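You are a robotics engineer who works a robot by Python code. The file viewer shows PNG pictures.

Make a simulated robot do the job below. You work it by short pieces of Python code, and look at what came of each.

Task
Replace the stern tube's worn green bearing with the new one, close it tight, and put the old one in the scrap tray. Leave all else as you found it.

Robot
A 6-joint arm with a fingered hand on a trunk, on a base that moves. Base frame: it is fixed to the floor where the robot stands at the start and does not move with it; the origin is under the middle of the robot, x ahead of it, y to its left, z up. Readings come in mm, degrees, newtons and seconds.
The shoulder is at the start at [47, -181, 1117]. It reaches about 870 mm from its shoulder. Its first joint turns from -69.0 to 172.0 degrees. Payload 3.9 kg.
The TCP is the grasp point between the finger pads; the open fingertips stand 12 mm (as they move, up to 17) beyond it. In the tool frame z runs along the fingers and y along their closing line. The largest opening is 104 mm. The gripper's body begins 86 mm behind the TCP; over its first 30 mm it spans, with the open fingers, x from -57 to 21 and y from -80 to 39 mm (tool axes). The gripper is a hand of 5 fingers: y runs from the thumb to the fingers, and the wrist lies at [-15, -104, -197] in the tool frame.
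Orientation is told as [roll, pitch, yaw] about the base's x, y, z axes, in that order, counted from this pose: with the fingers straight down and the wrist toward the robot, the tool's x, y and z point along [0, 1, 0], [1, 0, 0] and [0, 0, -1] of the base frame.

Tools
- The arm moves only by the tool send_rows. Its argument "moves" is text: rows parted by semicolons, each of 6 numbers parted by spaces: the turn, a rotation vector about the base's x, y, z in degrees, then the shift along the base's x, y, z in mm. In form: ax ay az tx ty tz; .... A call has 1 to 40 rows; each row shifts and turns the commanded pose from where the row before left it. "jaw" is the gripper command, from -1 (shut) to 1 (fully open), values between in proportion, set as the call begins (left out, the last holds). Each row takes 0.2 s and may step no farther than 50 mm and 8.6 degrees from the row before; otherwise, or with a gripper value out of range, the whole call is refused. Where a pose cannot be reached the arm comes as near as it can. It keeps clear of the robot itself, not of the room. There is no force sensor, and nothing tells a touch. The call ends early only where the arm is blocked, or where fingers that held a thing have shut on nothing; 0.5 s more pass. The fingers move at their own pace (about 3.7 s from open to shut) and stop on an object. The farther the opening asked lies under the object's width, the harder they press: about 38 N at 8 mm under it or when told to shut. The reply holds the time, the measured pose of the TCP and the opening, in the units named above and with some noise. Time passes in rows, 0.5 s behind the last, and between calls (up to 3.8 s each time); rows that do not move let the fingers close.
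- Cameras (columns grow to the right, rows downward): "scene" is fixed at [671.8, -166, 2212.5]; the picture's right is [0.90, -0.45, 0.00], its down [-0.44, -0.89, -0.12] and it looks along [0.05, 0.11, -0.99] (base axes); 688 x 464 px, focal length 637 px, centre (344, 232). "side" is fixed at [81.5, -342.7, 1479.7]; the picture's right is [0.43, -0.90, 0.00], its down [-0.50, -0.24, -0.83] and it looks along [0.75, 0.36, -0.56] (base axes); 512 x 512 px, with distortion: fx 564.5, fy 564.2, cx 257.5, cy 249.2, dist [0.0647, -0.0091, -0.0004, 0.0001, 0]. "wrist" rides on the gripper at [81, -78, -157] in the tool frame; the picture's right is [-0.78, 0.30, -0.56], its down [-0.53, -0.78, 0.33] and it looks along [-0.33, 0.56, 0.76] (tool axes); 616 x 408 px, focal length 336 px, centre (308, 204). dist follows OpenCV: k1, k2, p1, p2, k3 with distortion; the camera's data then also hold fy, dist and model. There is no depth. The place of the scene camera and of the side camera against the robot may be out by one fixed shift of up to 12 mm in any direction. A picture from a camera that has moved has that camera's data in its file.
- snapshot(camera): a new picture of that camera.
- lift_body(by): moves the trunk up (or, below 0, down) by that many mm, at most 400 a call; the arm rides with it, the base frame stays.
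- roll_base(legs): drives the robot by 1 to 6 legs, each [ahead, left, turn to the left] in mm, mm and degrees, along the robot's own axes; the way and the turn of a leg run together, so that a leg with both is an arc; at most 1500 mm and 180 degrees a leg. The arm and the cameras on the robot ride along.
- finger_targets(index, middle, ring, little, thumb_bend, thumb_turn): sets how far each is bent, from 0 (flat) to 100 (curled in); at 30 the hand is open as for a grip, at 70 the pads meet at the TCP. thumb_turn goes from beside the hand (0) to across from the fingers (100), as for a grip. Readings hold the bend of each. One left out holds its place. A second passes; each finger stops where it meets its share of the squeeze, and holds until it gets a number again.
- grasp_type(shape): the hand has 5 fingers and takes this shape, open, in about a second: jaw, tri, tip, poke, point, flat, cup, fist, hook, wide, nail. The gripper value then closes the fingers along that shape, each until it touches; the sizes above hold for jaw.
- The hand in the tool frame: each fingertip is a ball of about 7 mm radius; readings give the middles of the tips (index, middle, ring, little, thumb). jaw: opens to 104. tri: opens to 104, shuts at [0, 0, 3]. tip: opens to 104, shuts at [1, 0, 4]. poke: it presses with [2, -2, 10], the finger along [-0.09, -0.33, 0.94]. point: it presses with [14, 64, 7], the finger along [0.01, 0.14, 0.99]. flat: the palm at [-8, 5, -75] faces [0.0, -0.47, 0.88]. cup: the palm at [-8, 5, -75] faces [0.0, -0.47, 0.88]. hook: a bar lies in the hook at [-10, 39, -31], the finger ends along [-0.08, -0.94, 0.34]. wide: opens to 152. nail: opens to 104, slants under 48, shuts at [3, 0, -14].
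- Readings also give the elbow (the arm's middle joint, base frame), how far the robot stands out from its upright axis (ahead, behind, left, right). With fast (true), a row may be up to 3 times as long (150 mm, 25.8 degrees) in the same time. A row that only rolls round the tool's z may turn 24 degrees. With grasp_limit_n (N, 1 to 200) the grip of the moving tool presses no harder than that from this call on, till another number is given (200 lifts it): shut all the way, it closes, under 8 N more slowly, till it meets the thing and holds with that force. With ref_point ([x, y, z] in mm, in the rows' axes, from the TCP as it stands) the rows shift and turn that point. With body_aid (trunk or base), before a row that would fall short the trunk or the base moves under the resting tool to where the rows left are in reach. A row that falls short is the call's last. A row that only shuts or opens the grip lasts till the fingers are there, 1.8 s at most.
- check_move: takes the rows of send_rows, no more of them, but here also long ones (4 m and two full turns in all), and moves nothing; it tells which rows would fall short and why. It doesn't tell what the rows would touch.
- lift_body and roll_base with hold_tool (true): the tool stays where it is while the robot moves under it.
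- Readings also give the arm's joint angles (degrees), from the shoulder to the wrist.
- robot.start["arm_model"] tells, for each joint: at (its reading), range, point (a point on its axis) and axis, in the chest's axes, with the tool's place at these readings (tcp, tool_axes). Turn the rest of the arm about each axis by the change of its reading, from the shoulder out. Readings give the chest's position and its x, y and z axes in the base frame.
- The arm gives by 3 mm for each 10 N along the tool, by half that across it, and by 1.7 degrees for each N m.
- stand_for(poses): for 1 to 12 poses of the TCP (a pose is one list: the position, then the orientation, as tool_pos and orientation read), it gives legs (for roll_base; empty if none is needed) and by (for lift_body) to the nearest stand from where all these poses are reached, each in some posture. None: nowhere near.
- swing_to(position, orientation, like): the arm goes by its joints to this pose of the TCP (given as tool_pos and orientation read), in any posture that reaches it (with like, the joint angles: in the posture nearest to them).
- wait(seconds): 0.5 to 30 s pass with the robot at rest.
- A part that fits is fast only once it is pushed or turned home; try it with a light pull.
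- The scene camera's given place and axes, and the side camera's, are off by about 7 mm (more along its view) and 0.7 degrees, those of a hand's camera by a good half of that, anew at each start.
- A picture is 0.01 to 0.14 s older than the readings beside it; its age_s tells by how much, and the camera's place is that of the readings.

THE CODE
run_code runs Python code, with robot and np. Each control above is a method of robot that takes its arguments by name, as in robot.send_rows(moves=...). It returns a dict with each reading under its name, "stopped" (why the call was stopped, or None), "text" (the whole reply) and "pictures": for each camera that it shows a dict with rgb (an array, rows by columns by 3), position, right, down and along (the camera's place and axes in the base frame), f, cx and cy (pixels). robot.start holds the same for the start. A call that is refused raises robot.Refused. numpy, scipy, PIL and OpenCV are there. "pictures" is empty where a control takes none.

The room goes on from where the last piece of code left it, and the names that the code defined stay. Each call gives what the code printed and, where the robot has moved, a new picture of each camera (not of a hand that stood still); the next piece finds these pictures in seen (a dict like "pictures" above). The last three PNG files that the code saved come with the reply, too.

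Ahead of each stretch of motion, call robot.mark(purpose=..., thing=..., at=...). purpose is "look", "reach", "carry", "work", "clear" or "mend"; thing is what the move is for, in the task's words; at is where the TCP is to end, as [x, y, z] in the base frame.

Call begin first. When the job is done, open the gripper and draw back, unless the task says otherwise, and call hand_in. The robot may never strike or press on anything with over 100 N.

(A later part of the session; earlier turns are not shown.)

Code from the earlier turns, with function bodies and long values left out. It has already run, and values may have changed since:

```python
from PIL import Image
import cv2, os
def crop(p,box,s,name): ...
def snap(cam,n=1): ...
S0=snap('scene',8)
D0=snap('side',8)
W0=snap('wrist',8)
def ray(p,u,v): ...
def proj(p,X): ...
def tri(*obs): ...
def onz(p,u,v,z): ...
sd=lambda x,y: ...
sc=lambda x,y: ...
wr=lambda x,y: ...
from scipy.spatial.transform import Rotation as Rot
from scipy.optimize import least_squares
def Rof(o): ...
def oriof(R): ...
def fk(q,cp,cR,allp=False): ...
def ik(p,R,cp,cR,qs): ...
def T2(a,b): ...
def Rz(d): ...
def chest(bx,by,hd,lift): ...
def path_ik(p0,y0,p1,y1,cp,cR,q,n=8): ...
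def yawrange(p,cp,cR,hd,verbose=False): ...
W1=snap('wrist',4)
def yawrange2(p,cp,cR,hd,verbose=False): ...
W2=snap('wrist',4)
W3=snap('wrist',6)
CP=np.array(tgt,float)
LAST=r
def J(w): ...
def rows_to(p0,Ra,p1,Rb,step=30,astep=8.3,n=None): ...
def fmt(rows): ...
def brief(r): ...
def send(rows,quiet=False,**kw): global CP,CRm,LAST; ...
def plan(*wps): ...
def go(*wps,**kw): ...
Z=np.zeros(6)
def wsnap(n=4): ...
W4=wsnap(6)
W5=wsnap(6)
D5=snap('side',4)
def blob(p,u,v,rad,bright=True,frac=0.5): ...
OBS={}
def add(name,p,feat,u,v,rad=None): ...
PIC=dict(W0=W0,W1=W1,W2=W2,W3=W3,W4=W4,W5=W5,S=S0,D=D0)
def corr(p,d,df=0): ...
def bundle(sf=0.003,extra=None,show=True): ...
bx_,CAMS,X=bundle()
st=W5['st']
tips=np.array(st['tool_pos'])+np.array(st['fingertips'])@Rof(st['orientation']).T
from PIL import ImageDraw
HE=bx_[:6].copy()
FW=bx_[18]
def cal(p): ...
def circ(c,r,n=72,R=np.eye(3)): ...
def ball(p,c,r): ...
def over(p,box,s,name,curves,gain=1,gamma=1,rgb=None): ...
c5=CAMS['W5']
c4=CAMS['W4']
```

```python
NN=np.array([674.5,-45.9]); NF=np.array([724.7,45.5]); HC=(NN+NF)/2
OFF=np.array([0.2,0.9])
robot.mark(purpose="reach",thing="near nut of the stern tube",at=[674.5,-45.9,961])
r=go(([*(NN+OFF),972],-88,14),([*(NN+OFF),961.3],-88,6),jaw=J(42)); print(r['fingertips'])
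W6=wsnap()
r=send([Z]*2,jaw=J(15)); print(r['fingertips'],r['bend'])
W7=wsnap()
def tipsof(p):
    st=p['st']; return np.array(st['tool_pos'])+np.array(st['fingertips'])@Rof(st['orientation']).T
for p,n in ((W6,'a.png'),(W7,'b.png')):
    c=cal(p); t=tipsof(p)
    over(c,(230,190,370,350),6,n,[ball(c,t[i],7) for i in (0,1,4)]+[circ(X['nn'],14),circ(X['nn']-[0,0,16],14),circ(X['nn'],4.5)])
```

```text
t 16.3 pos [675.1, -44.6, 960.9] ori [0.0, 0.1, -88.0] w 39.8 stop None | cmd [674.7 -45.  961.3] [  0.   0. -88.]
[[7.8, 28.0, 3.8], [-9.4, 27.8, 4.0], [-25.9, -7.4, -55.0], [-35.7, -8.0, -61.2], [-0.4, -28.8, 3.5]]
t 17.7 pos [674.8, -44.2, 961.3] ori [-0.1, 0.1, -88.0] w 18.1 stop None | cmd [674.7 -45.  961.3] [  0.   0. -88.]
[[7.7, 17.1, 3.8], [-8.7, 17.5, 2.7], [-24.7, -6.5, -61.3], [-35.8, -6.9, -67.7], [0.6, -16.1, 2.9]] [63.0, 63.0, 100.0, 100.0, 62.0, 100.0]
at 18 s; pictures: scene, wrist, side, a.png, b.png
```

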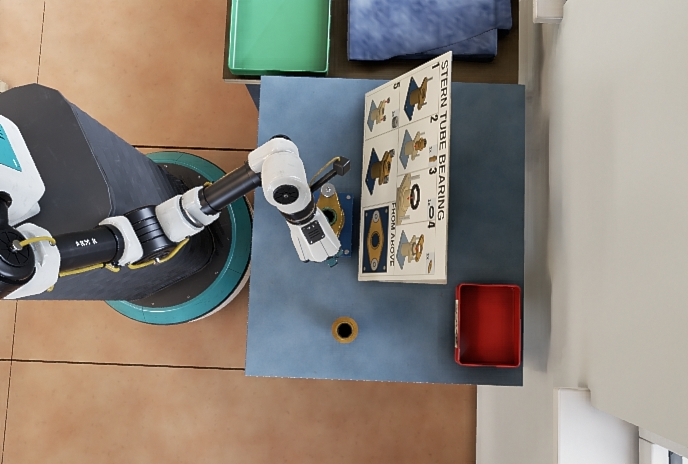

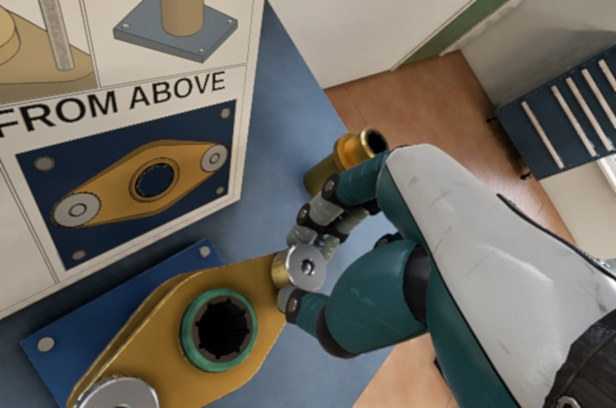

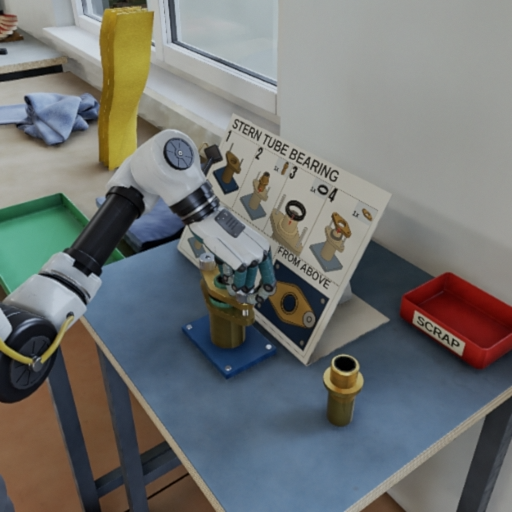

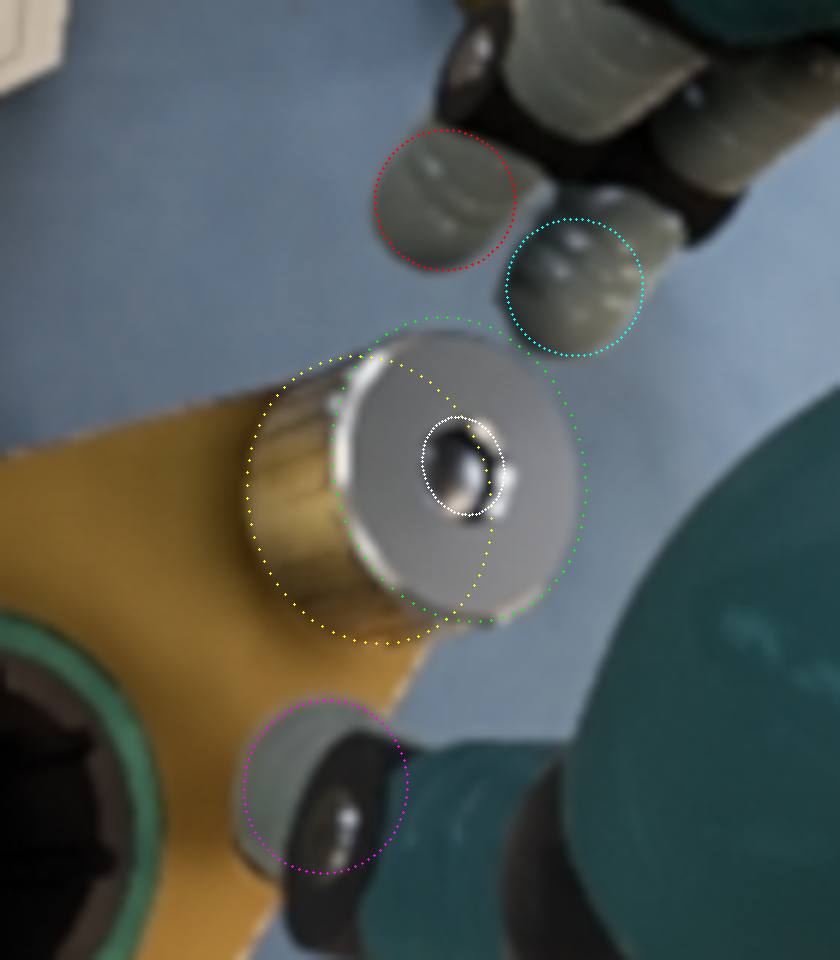

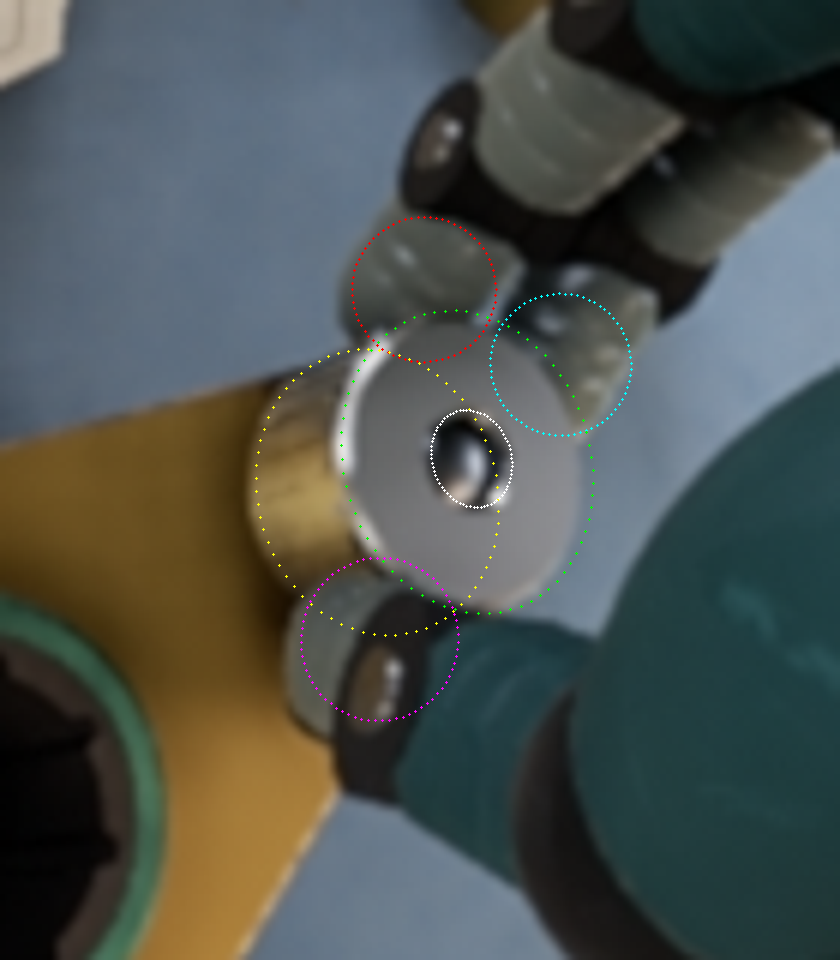

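```python
def roll_rows(deg,dz=0,dxy=(0,0),per=15):
    n=int(np.ceil(abs(deg)/per)); rows=[np.array([0,0,deg/n,0,0,dz/n]) for i in range(n)]
    rows[0]=rows[0]+np.array([0,0,0,dxy[0],dxy[1],0]); return rows
rows=roll_rows(180,0.8,(-0.2,-0.9))
print(robot.check_move(moves=fmt(rows))['text'])
robot.mark(purpose="work",thing="unscrew the near nut",at=[674.5,-45.9,962])
try:
    r=send(rows,jaw=J(12))
    print(r['fingertips'],r['joint angles'])
    W8=wsnap(); c=cal(W8); t=tipsof(W8)
    over(c,(230,190,370,350),6,'a.png',[ball(c,t[i],7) for i in (0,1,4)]+[circ(X['nn'],13.4),circ(X['nn']-[0,0,16],13.4),circ(X['nn'],4.5)])
except robot.Refused as e: print(e)
```

```text
every row is in reach
fingertips at the last pose, as now bent (base frame): [[666.0, -29.0, 959.0], [683.0, -29.0, 960.0], [700.0, -52.0, 1025.0], [711.0, -52.0, 1031.0], [675.0, -63.0, 960.0]]
t 20.5 pos [673.7, -47.5, 961.9] ori [-0.3, -0.2, 92.0] w 16.9 stop None | cmd [674.5 -45.9 962.1] [ 0.  0. 92.]
[[9.0, 15.5, 3.8], [-10.7, 15.8, 3.2], [-24.7, -3.5, -65.0], [-37.3, -4.8, -70.8], [-1.2, -17.0, 3.2]] [26.4, 31.2, 0.0, 86.3, 70.2, -110.5, -79.0]
at 21 s; pictures: scene, wrist, side, a.png
```

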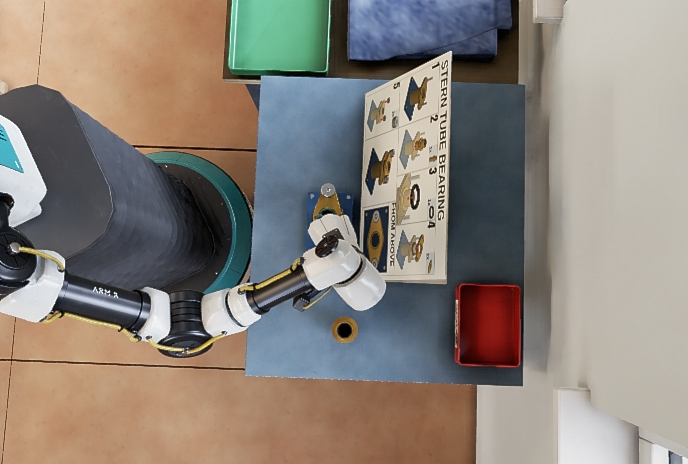

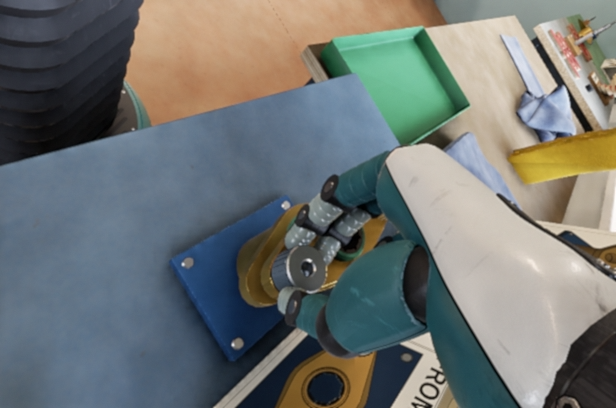

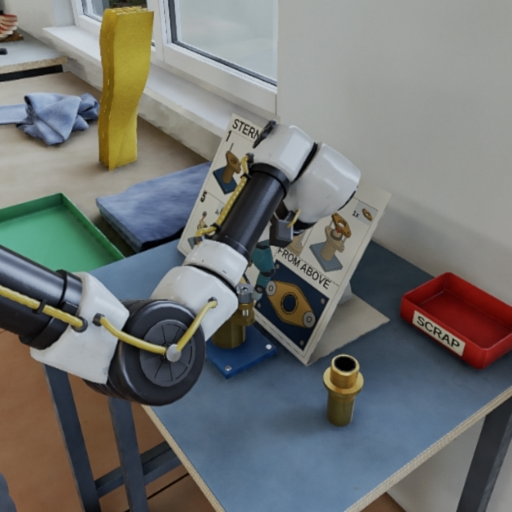

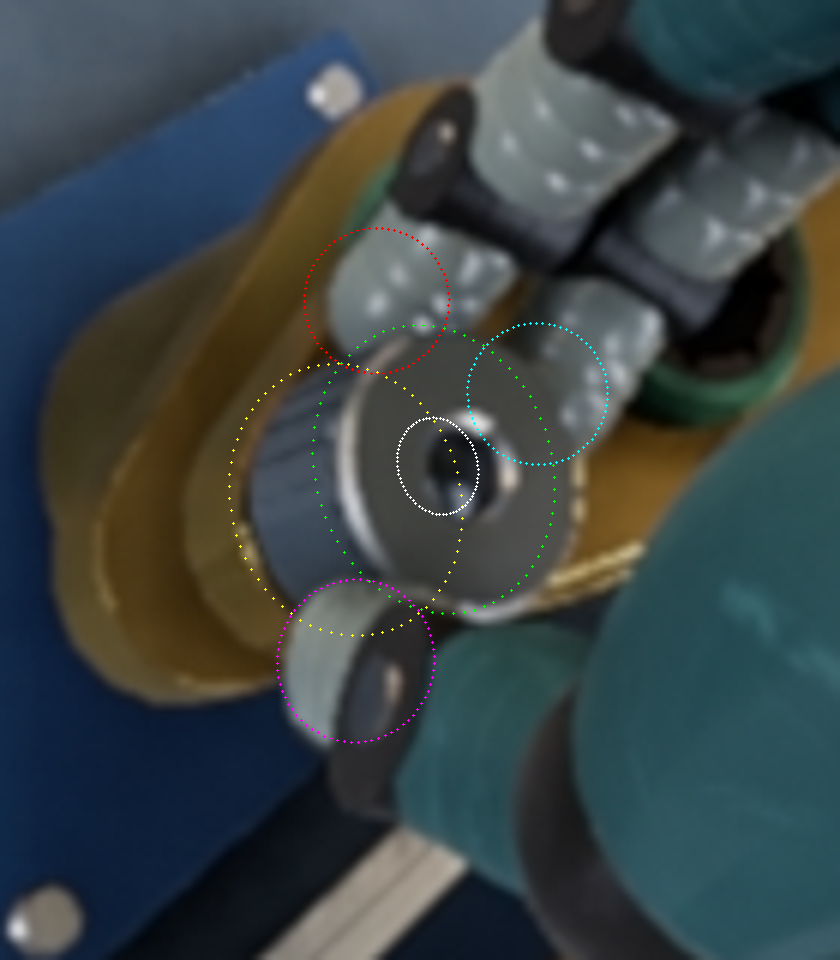

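```python
print(proj(cal(W8),[X['s1'],X['s2'],X['s3']]),blob(W8,286,205.2,7),blob(W8,187.5,263,9),blob(W8,237.5,343,9))
r=send([Z]+roll_rows(-180,0.4,per=20),jaw=J(38)); print(r['fingertips'])
W9=wsnap(); D9=snap('side',6)
for p,n in ((W6,'a.png'),(W9,'b.png')):
    c=cal(p); t=tipsof(p)
    over(c,(180,220,350,380),6,n,[circ(X['nn'],13.4),circ(X['nn']-[0,0,16],13.4),circ(X['nn'],4.5),circ(X['old'],18.5),circ(X['s3'],4)])
crop(D9,(195,245,285,330),10,'c.png')
```

```text
[[284.2407241  204.98415856]
 [185.31977511 262.17300147]
 [235.10585166 343.60228589]] (np.float64(288.46997801593847), np.float64(207.99754969313915)) (np.float64(187.6774020020582), np.float64(262.9779446159603)) (np.float64(237.41420858572556), np.float64(343.8142612588886))
t 23.8 pos [673.3, -45.7, 962.3] ori [0.0, 0.2, -88.2] w 39.8 stop None | cmd [674.5 -45.9 962.5] [  0.   0. -88.]
[[9.3, 26.4, 4.2], [-8.3, 25.6, 4.5], [-25.5, -6.8, -55.3], [-37.2, -8.5, -62.5], [-1.1, -27.2, 1.8]]
at 24 s; pictures: scene, wrist, side, a.png, b.png, c.png
```

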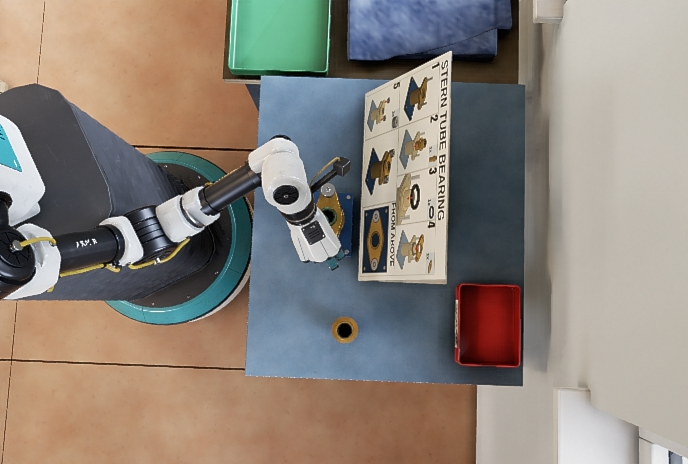

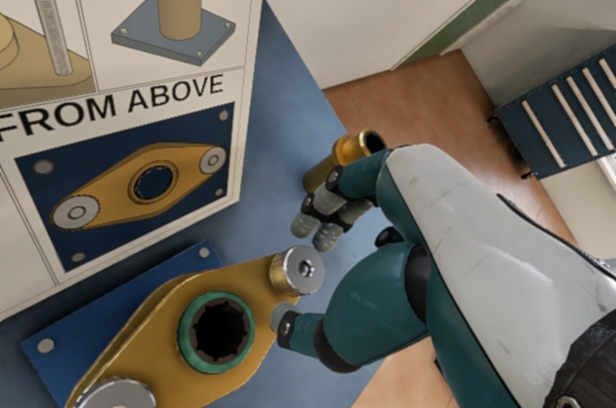

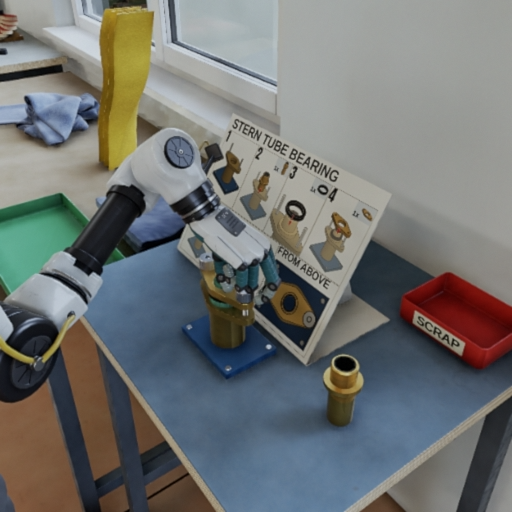

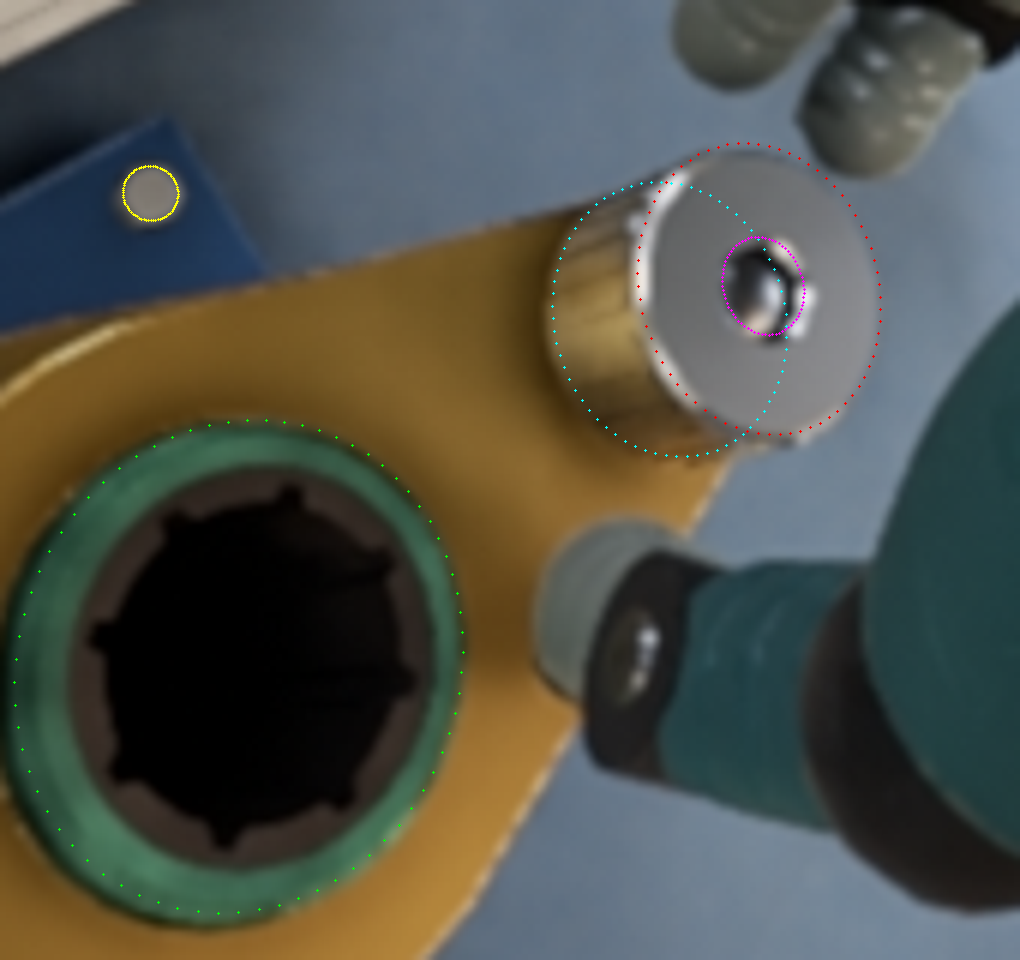

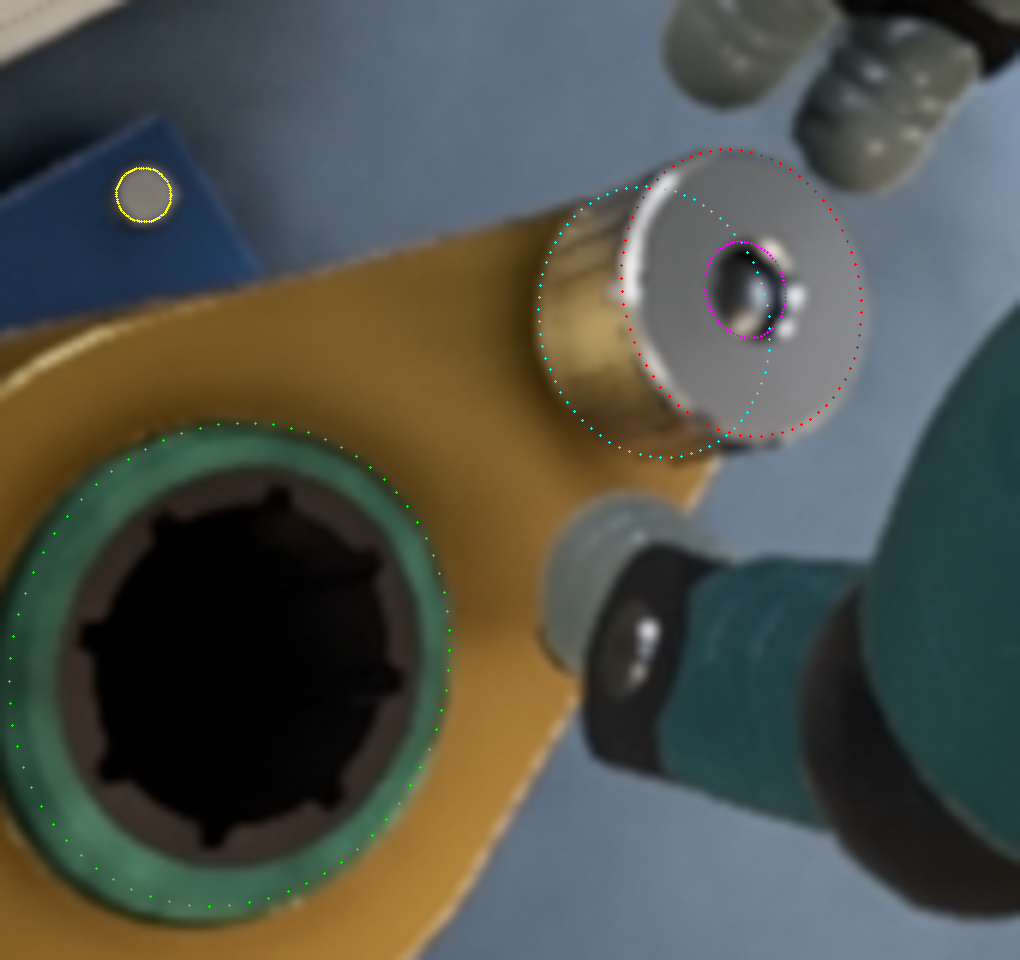

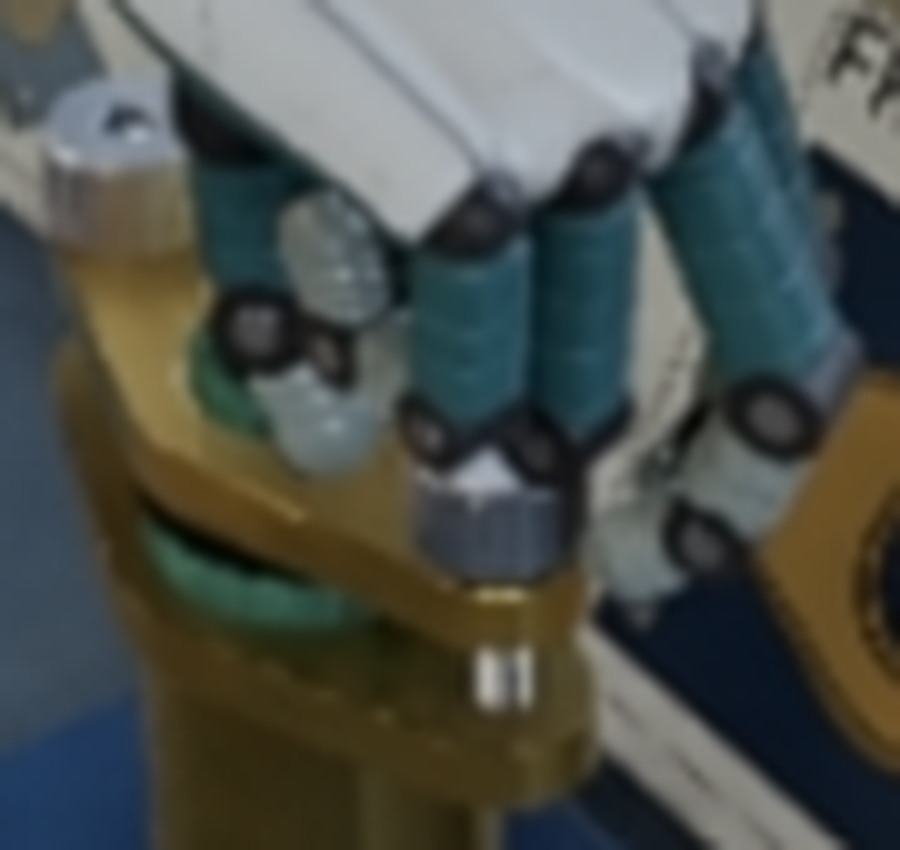

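```python
from scipy.ndimage import map_coordinates, gaussian_filter
def ortho(c,ctr,half,res=0.2,rgb=None):
    n=int(2*half/res); g=(np.arange(n)+.5)*res-half
    xx,yy=np.meshgrid(g,-g); P3=np.c_[ctr[0]+xx.ravel(),ctr[1]+yy.ravel(),np.full(n*n,ctr[2])]
    uv=proj(c,P3)-.5
    return cv2.remap((c['rgb'] if rgb is None else rgb).astype(np.float32),uv[:,0].reshape(n,n).astype(np.float32),uv[:,1].reshape(n,n).astype(np.float32),cv2.INTER_CUBIC)
def fitcircle(c,ctr,r,arcs=((0,360),),win=1.8,fixr=False,it=2,sign=0):
    ctr=np.array(ctr,float); img=c['rgb'].astype(float)
    ang=np.radians(np.concatenate([np.arange(a,b,3) for a,b in arcs])); ds=np.arange(-win,win+.01,.1)
    for _ in range(it):
        rr=r+ds[None,:]; P3=np.stack([ctr[0]+rr*np.cos(ang)[:,None],ctr[1]+rr*np.sin(ang)[:,None],np.full((len(ang),len(ds)),ctr[2])],-1)
        uv=proj(c,P3.reshape(-1,3))-.5
        v=np.stack([map_coordinates(img[...,k],[uv[:,1],uv[:,0]],order=3,mode='nearest') for k in range(3)],-1).reshape(len(ang),len(ds),3)
        gv=np.gradient(gaussian_filter(v,(0.7,2,0)),axis=1)
        g=np.linalg.norm(gv,axis=2) if sign==0 else sign*gv.sum(2); j=g.argmax(1)
        E=P3[np.arange(len(ang)),j,:2]; ok=(j>0)&(j<len(ds)-1)
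        s=least_squares(lambda x:np.linalg.norm(E[ok]-x[:2],axis=1)-(r if fixr else x[2]),[ctr[0],ctr[1],r],loss='cauchy',f_scale=.15)
        ctr[:2]=s.x[:2]; r=r if fixr else s.x[2]
    return ctr,r,np.median(np.abs(s.fun))
def nutz(p,N,z,arcs,ref=True):
    c=cal(p); o,ro,e=fitcircle(c,X['old'],14.5)
    if ref: c['position']=c['position']-np.r_[o[:2]-HC,0]
    q,rq,e2=fitcircle(c,[*N,z],13.2,arcs,fixr=True)
    d=q-c['position']; d=d/d[2]; dz=-(q[:2]-N)@d[:2]/(d[:2]@d[:2])
    return 'ref',(o[:2]-HC).round(2),round(ro,2),'z',round(z+dz,2),'side',((q+dz*d)[:2]-N).round(2),round(e2,2)
for p in (W5,W6,W9): print(nutz(p,NN,963,((150,300),)))
def stroke_out(dz=0.6,deg=180):
    send([Z]*2+roll_rows(deg,dz,per=15),jaw=J(12))
    send([Z]+roll_rows(-deg,0,per=20),jaw=J(38))
WS=[]
for i in range(2):
    stroke_out(); p=wsnap(3); WS.append(p); print(nutz(p,NN,964,((150,300),)))
c=cal(p); over(c,(180,220,350,380),6,'a.png',[circ(X['nn'],13.4),circ(X['nn']-[0,0,16],13.4),circ(X['nn'],4.5),circ(X['old'],18.5),circ(X['s3'],4)])
crop(snap('side',4),(195,245,285,330),10,'c.png')
```

```text
('ref', array([0.13, 0.32]), np.float64(15.32), 'z', np.float64(961.62), 'side', array([-0.15,  0.16]), np.float64(0.11))
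('ref', array([-0.78,  0.02]), np.float64(15.32), 'z', np.float64(961.31), 'side', array([ 0.27, -0.27]), np.float64(0.09))
('ref', array([-0.69,  0.22]), np.float64(15.46), 'z', np.float64(963.28), 'side', array([-0.15,  0.15]), np.float64(0.12))
t 27.7 pos [676.9, -45.6, 963.3] ori [-0.2, -0.3, 92.4] w 16.5 stop None | cmd [674.5 -45.9 963.1] [ 0.  0. 92.]
t 31.0 pos [673.6, -45.0, 963.1] ori [0.3, 0.2, -88.1] w 37.8 stop None | cmd [674.5 -45.9 963.1] [  0.   0. -88.]
('ref', array([-0.28,  0.29]), np.float64(15.29), 'z', np.float64(962.91), 'side', array([ 0.23, -0.24]), np.float64(0.14))
t 35.0 pos [675.2, -45.9, 964.6] ori [0.1, -0.5, 91.9] w 16.1 stop None | cmd [674.5 -45.9 963.7] [ 0.  0. 92.]
t 38.4 pos [674.3, -45.2, 965.5] ori [0.0, 0.1, -88.1] w 39.0 stop None | cmd [674.5 -45.9 963.7] [  0.   0. -88.]
('ref', array([0.1 , 0.02]), np.float64(13.92), 'z', np.float64(961.51), 'side', array([-0.57,  0.58]), np.float64(0.16))
at 38 s; pictures: scene, wrist, side, a.png, c.png
```

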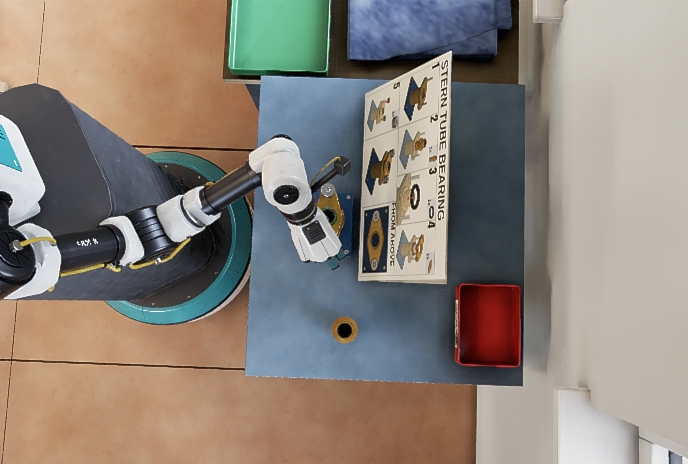

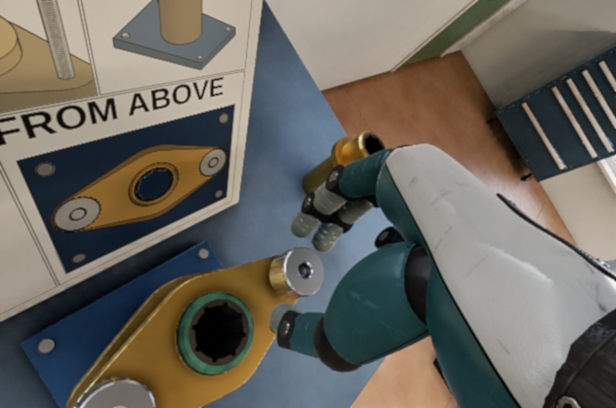

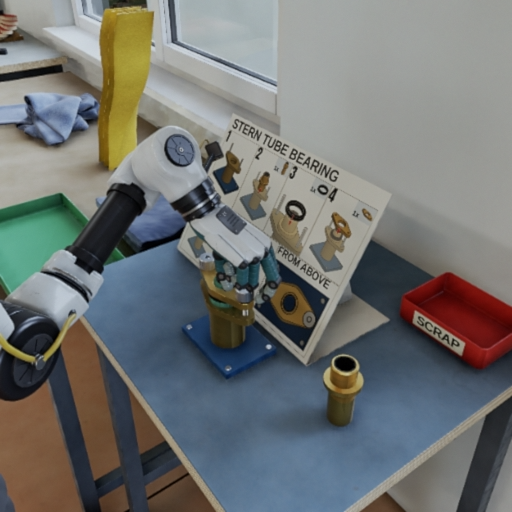

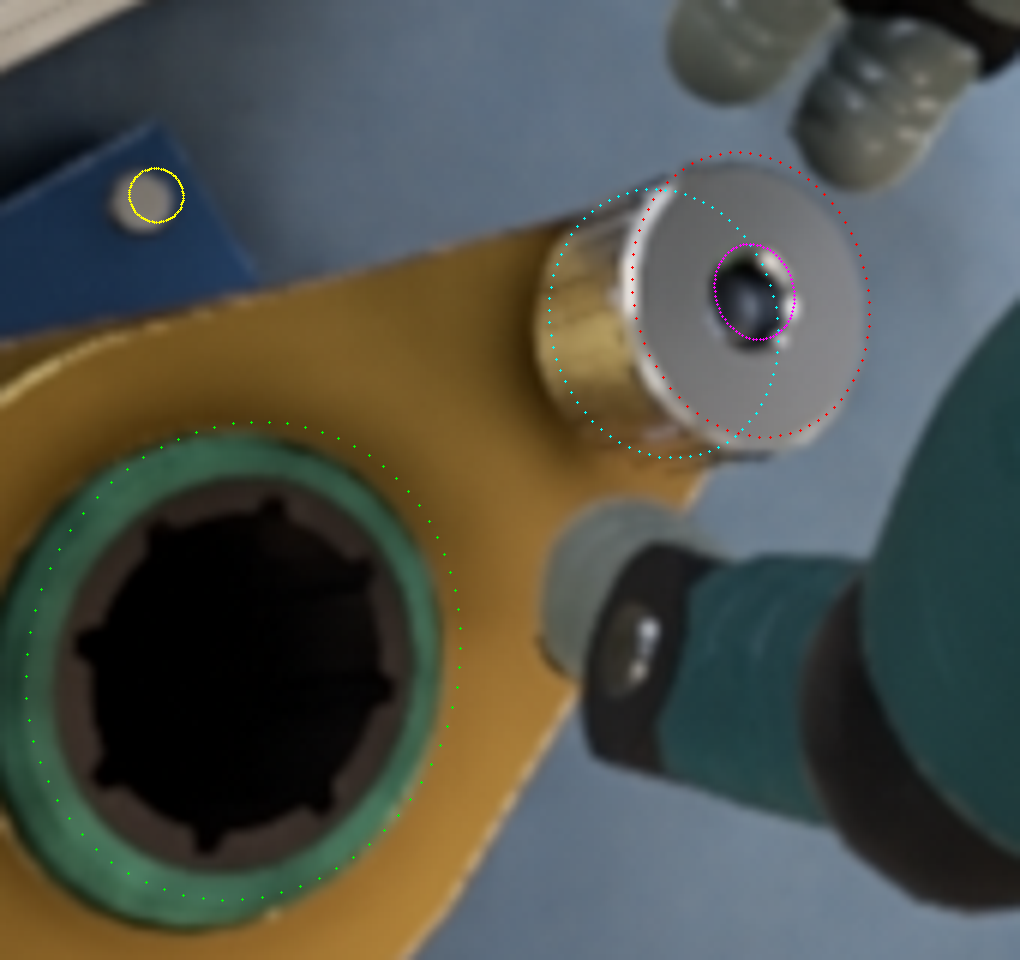

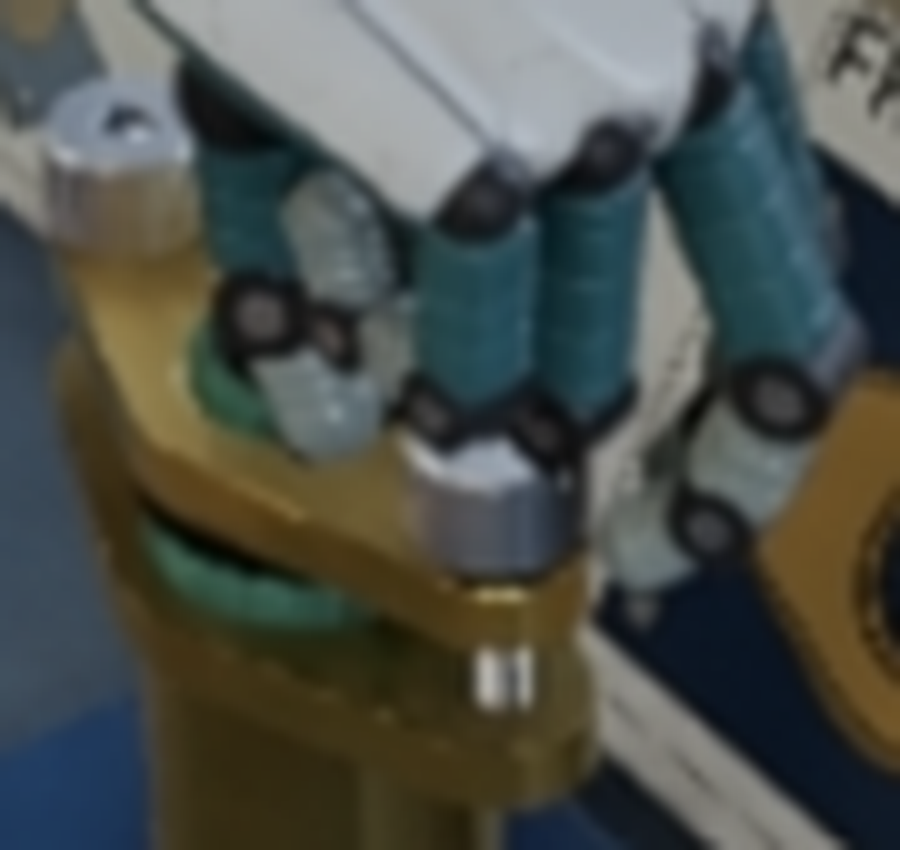

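```python
def sideprof(p,N,z0=940,z1=985):
    c=CAMS['D']; d=c['position'][:2]-N; a0=np.arctan2(d[1],d[0]); zs=np.arange(z0,z1,.1); out=0
    for a in a0+np.radians([-25,-12,0,12,25]):
        uv=proj(c,np.c_[np.full(len(zs),N[0]+13.4*np.cos(a)),np.full(len(zs),N[1]+13.4*np.sin(a)),zs])-.5
        out=out+map_coordinates(p['rgb'][...,2].astype(float),[uv[:,1],uv[:,0]],order=3)/5
    return zs,out
def sideedges(p,N):
    zs,v=sideprof(p,N); g=np.gradient(gaussian_filter(v,4))*10
    from scipy.signal import find_peaks
    return [(round(zs[i],1),round(g[i])) for i in find_peaks(g,height=4)[0]]
Dn=snap('side',4)
for p in (D0,D5,D9,Dn): print(sideedges(p,NN))
r=send([Z]*3+[np.array([0,0,0,0,0,1.25])]*2,jaw=J(12))
Dm=snap('side',4); print(sideedges(Dm,NN)); crop(Dm,(195,245,285,330),10,'c.png')
```

```text
[(np.float64(942.7), 19), (np.float64(947.4), 6), (np.float64(961.9), 24), (np.float64(975.4), 19)]
[(np.float64(942.7), 19), (np.float64(947.3), 8), (np.float64(962.8), 19), (np.float64(975.6), 20)]
[(np.float64(942.6), 18), (np.float64(947.4), 14), (np.float64(963.1), 12), (np.float64(977.9), 6)]
[(np.float64(942.6), 18), (np.float64(948.1), 20), (np.float64(963.9), 17), (np.float64(980.9), 7)]
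t 40.6 pos [673.9, -45.9, 965.4] ori [-0.1, 0.0, -88.0] w 17.5 stop None | cmd [674.5 -45.9 966.2] [  0.   0. -88.]
[(np.float64(942.6), 17), (np.float64(948.2), 20), (np.float64(964.6), 20), (np.float64(983.8), 5)]
at 41 s; pictures: scene, wrist, side, c.png
```

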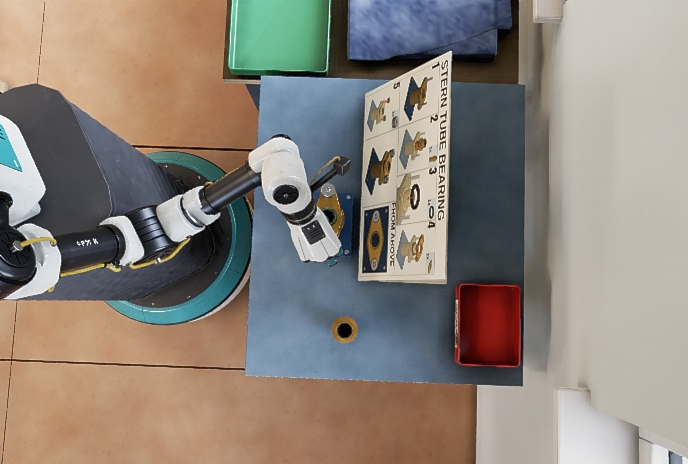

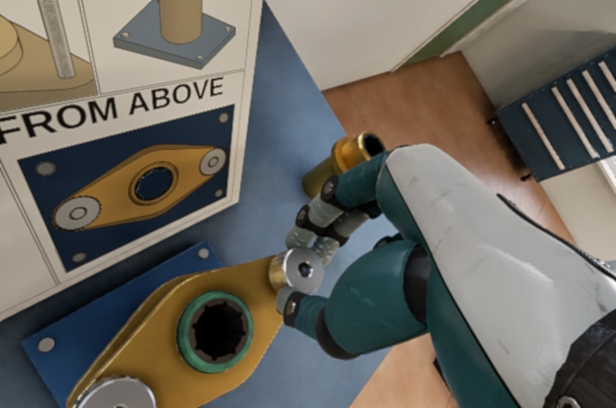

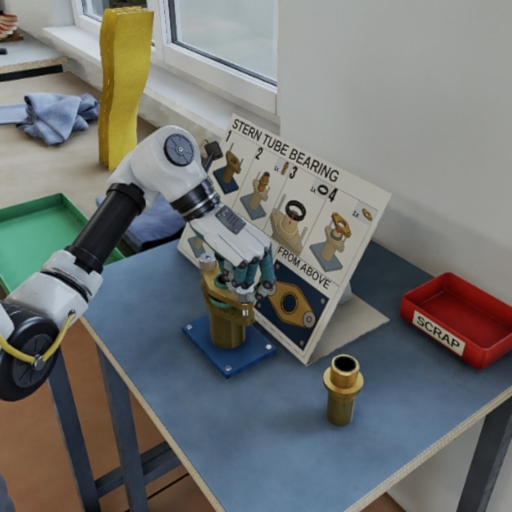

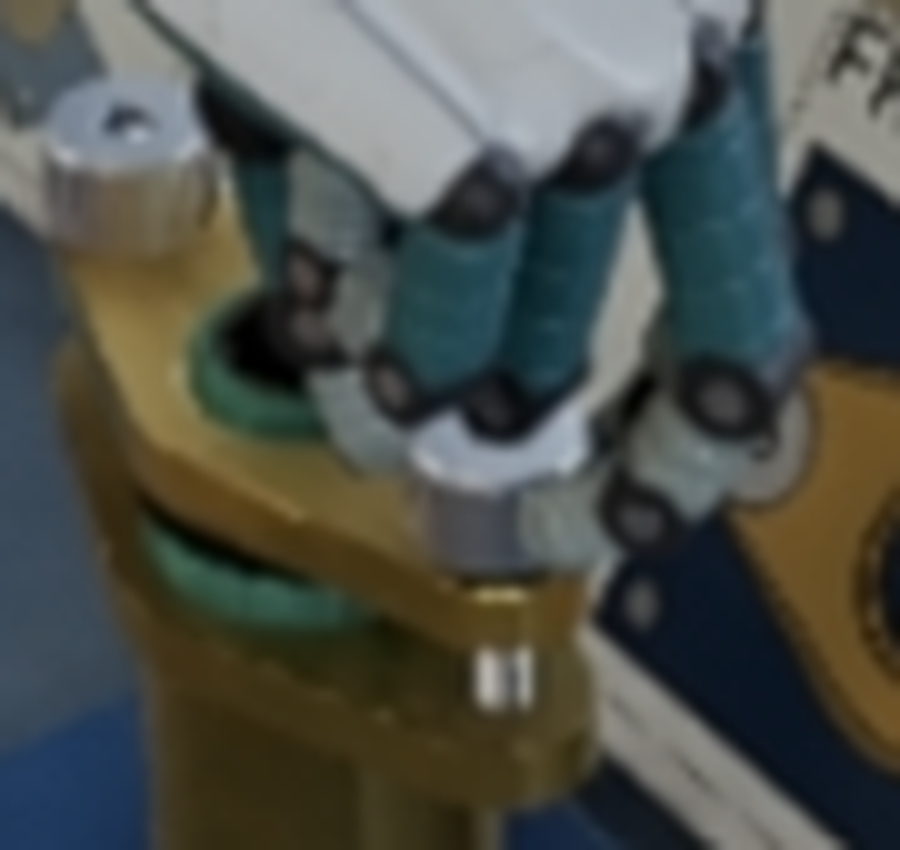

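```python
def roll_rows(deg,dz=0,dxy=(0,0),per=20):
    n=max(1,int(np.ceil(abs(deg)/per-1.5))); w=np.array([.6]+[1]*n+[.65,.25]); w=w/w.sum()
    return [np.array([0,0,deg,dxy[0],dxy[1],dz])*k for k in w]
def shownut(p,N,z,name,box=(210,200,370,360)):
    c=cal(p); over(c,box,6,name,[circ([*N,z],13.4),circ([*N,z-16],13.4),circ([*N,z],4.5),circ(X['old'],18.5)]+[circ(X[k],4) for k in ('s1','s2','s3','s4')])
r=send(roll_rows(180,0.6,per=18))
p=wsnap(3); shownut(p,NN,965,'a.png')
Dm=snap('side',4); print(sideedges(Dm,NN)); crop(Dm,(195,245,285,330),10,'c.png')
```

```text
t 43.5 pos [675.8, -45.1, 965.7] ori [-0.1, 0.0, 91.9] w 16.4 stop None | cmd [674.5 -45.9 966.8] [ 0.  0. 92.]
[(np.float64(942.5), 14), (np.float64(948.4), 23), (np.float64(964.7), 11), (np.float64(976.9), 22)]
at 44 s; pictures: scene, wrist, side, a.png, c.png
```

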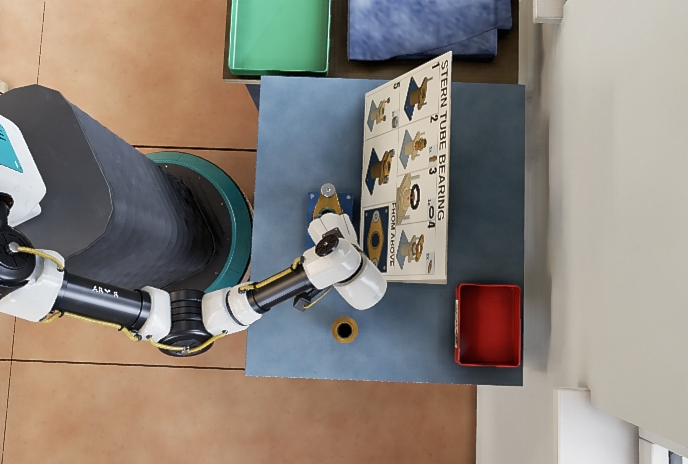

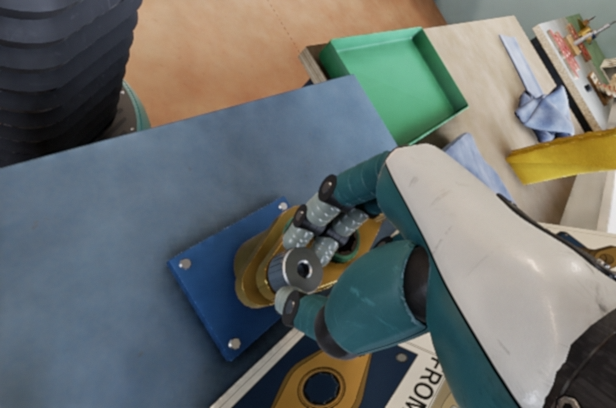

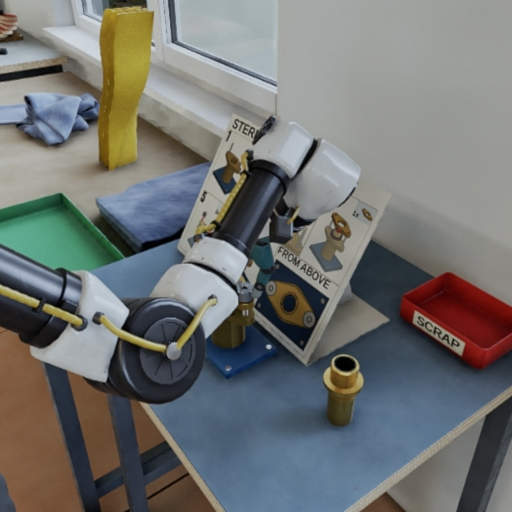

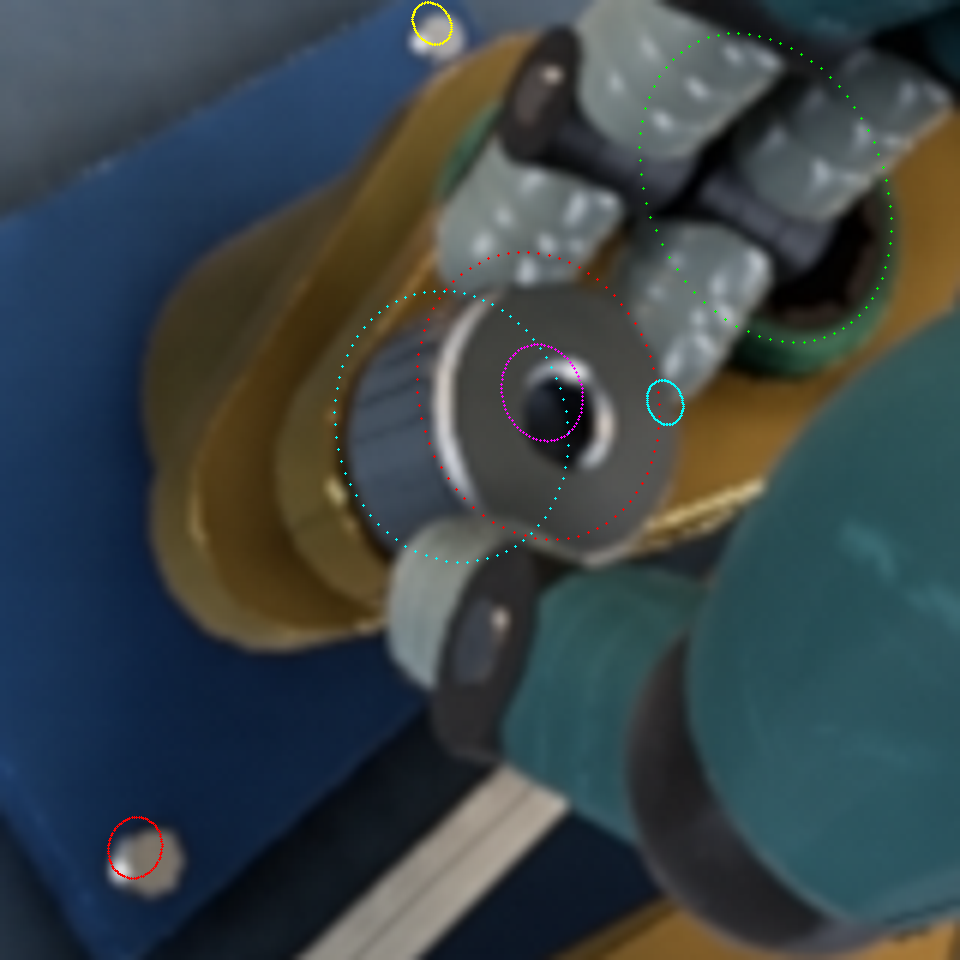

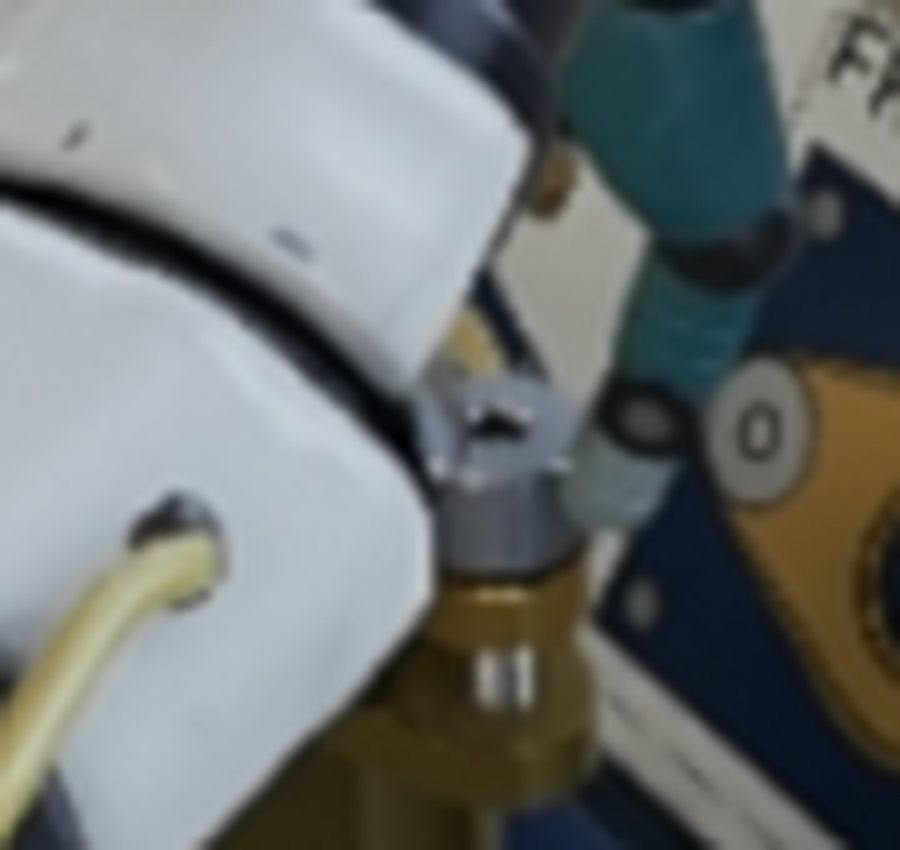

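```python
def nutbottom(N,zexp,n=3):
    p=snap('side',n); e=sideedges(p,N); c=[x for x in e if zexp-2.5<x[0]<zexp+6 and x[0]>944.5]
    return (float(max(c,key=lambda x:x[1])[0]) if c else None),[(float(a),b) for a,b in e],p
zb=948.6; nst=4
for i in range(4):
    send([Z]+roll_rows(-180,(zb+14.7)-CP[2],per=22),jaw=J(38),quiet=True)
    r=send([Z]+roll_rows(180,3.0,per=20),jaw=J(12)); nst+=1
    z,e,Dm=nutbottom(NN,zb); print(nst,z,e)
    if r['stopped'] or z is None or z-zb>1.6: break
    zb=z
p=wsnap(3); shownut(p,NN,zb+16,'a.png'); crop(Dm,(195,245,285,330),10,'c.png')
```

```text
t 50.1 pos [670.8, -46.3, 964.3] ori [0.1, 0.0, 92.2] w 15.4 stop None | cmd [674.5 -45.9 966.3] [ 0.  0. 92.]
5 948.7 [(942.6, 14), (948.7, 20), (965.1, 13), (976.9, 17)]
t 56.7 pos [673.5, -48.6, 964.6] ori [0.3, -0.3, 91.8] w 18.4 stop None | cmd [674.5 -45.9 966.4] [ 0.  0. 92.]
6 949.0 [(942.5, 14), (949.0, 22), (967.7, 8), (979.3, 15)]
t 63.5 pos [675.9, -45.6, 967.3] ori [0.0, -0.2, 92.3] w 18.0 stop None | cmd [674.5 -45.9 966.7] [ 0.  0. 92.]
7 949.3 [(942.5, 13), (949.3, 21), (966.0, 10), (979.8, 18)]
t 70.1 pos [674.9, -46.6, 965.9] ori [0.1, -0.1, 91.9] w 16.7 stop None | cmd [674.5 -45.9 967. ] [ 0.  0. 92.]
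8 949.9 [(942.5, 13), (949.9, 20), (966.9, 13), (979.6, 16)]
at 70 s; pictures: scene, wrist, side, a.png, c.png
```

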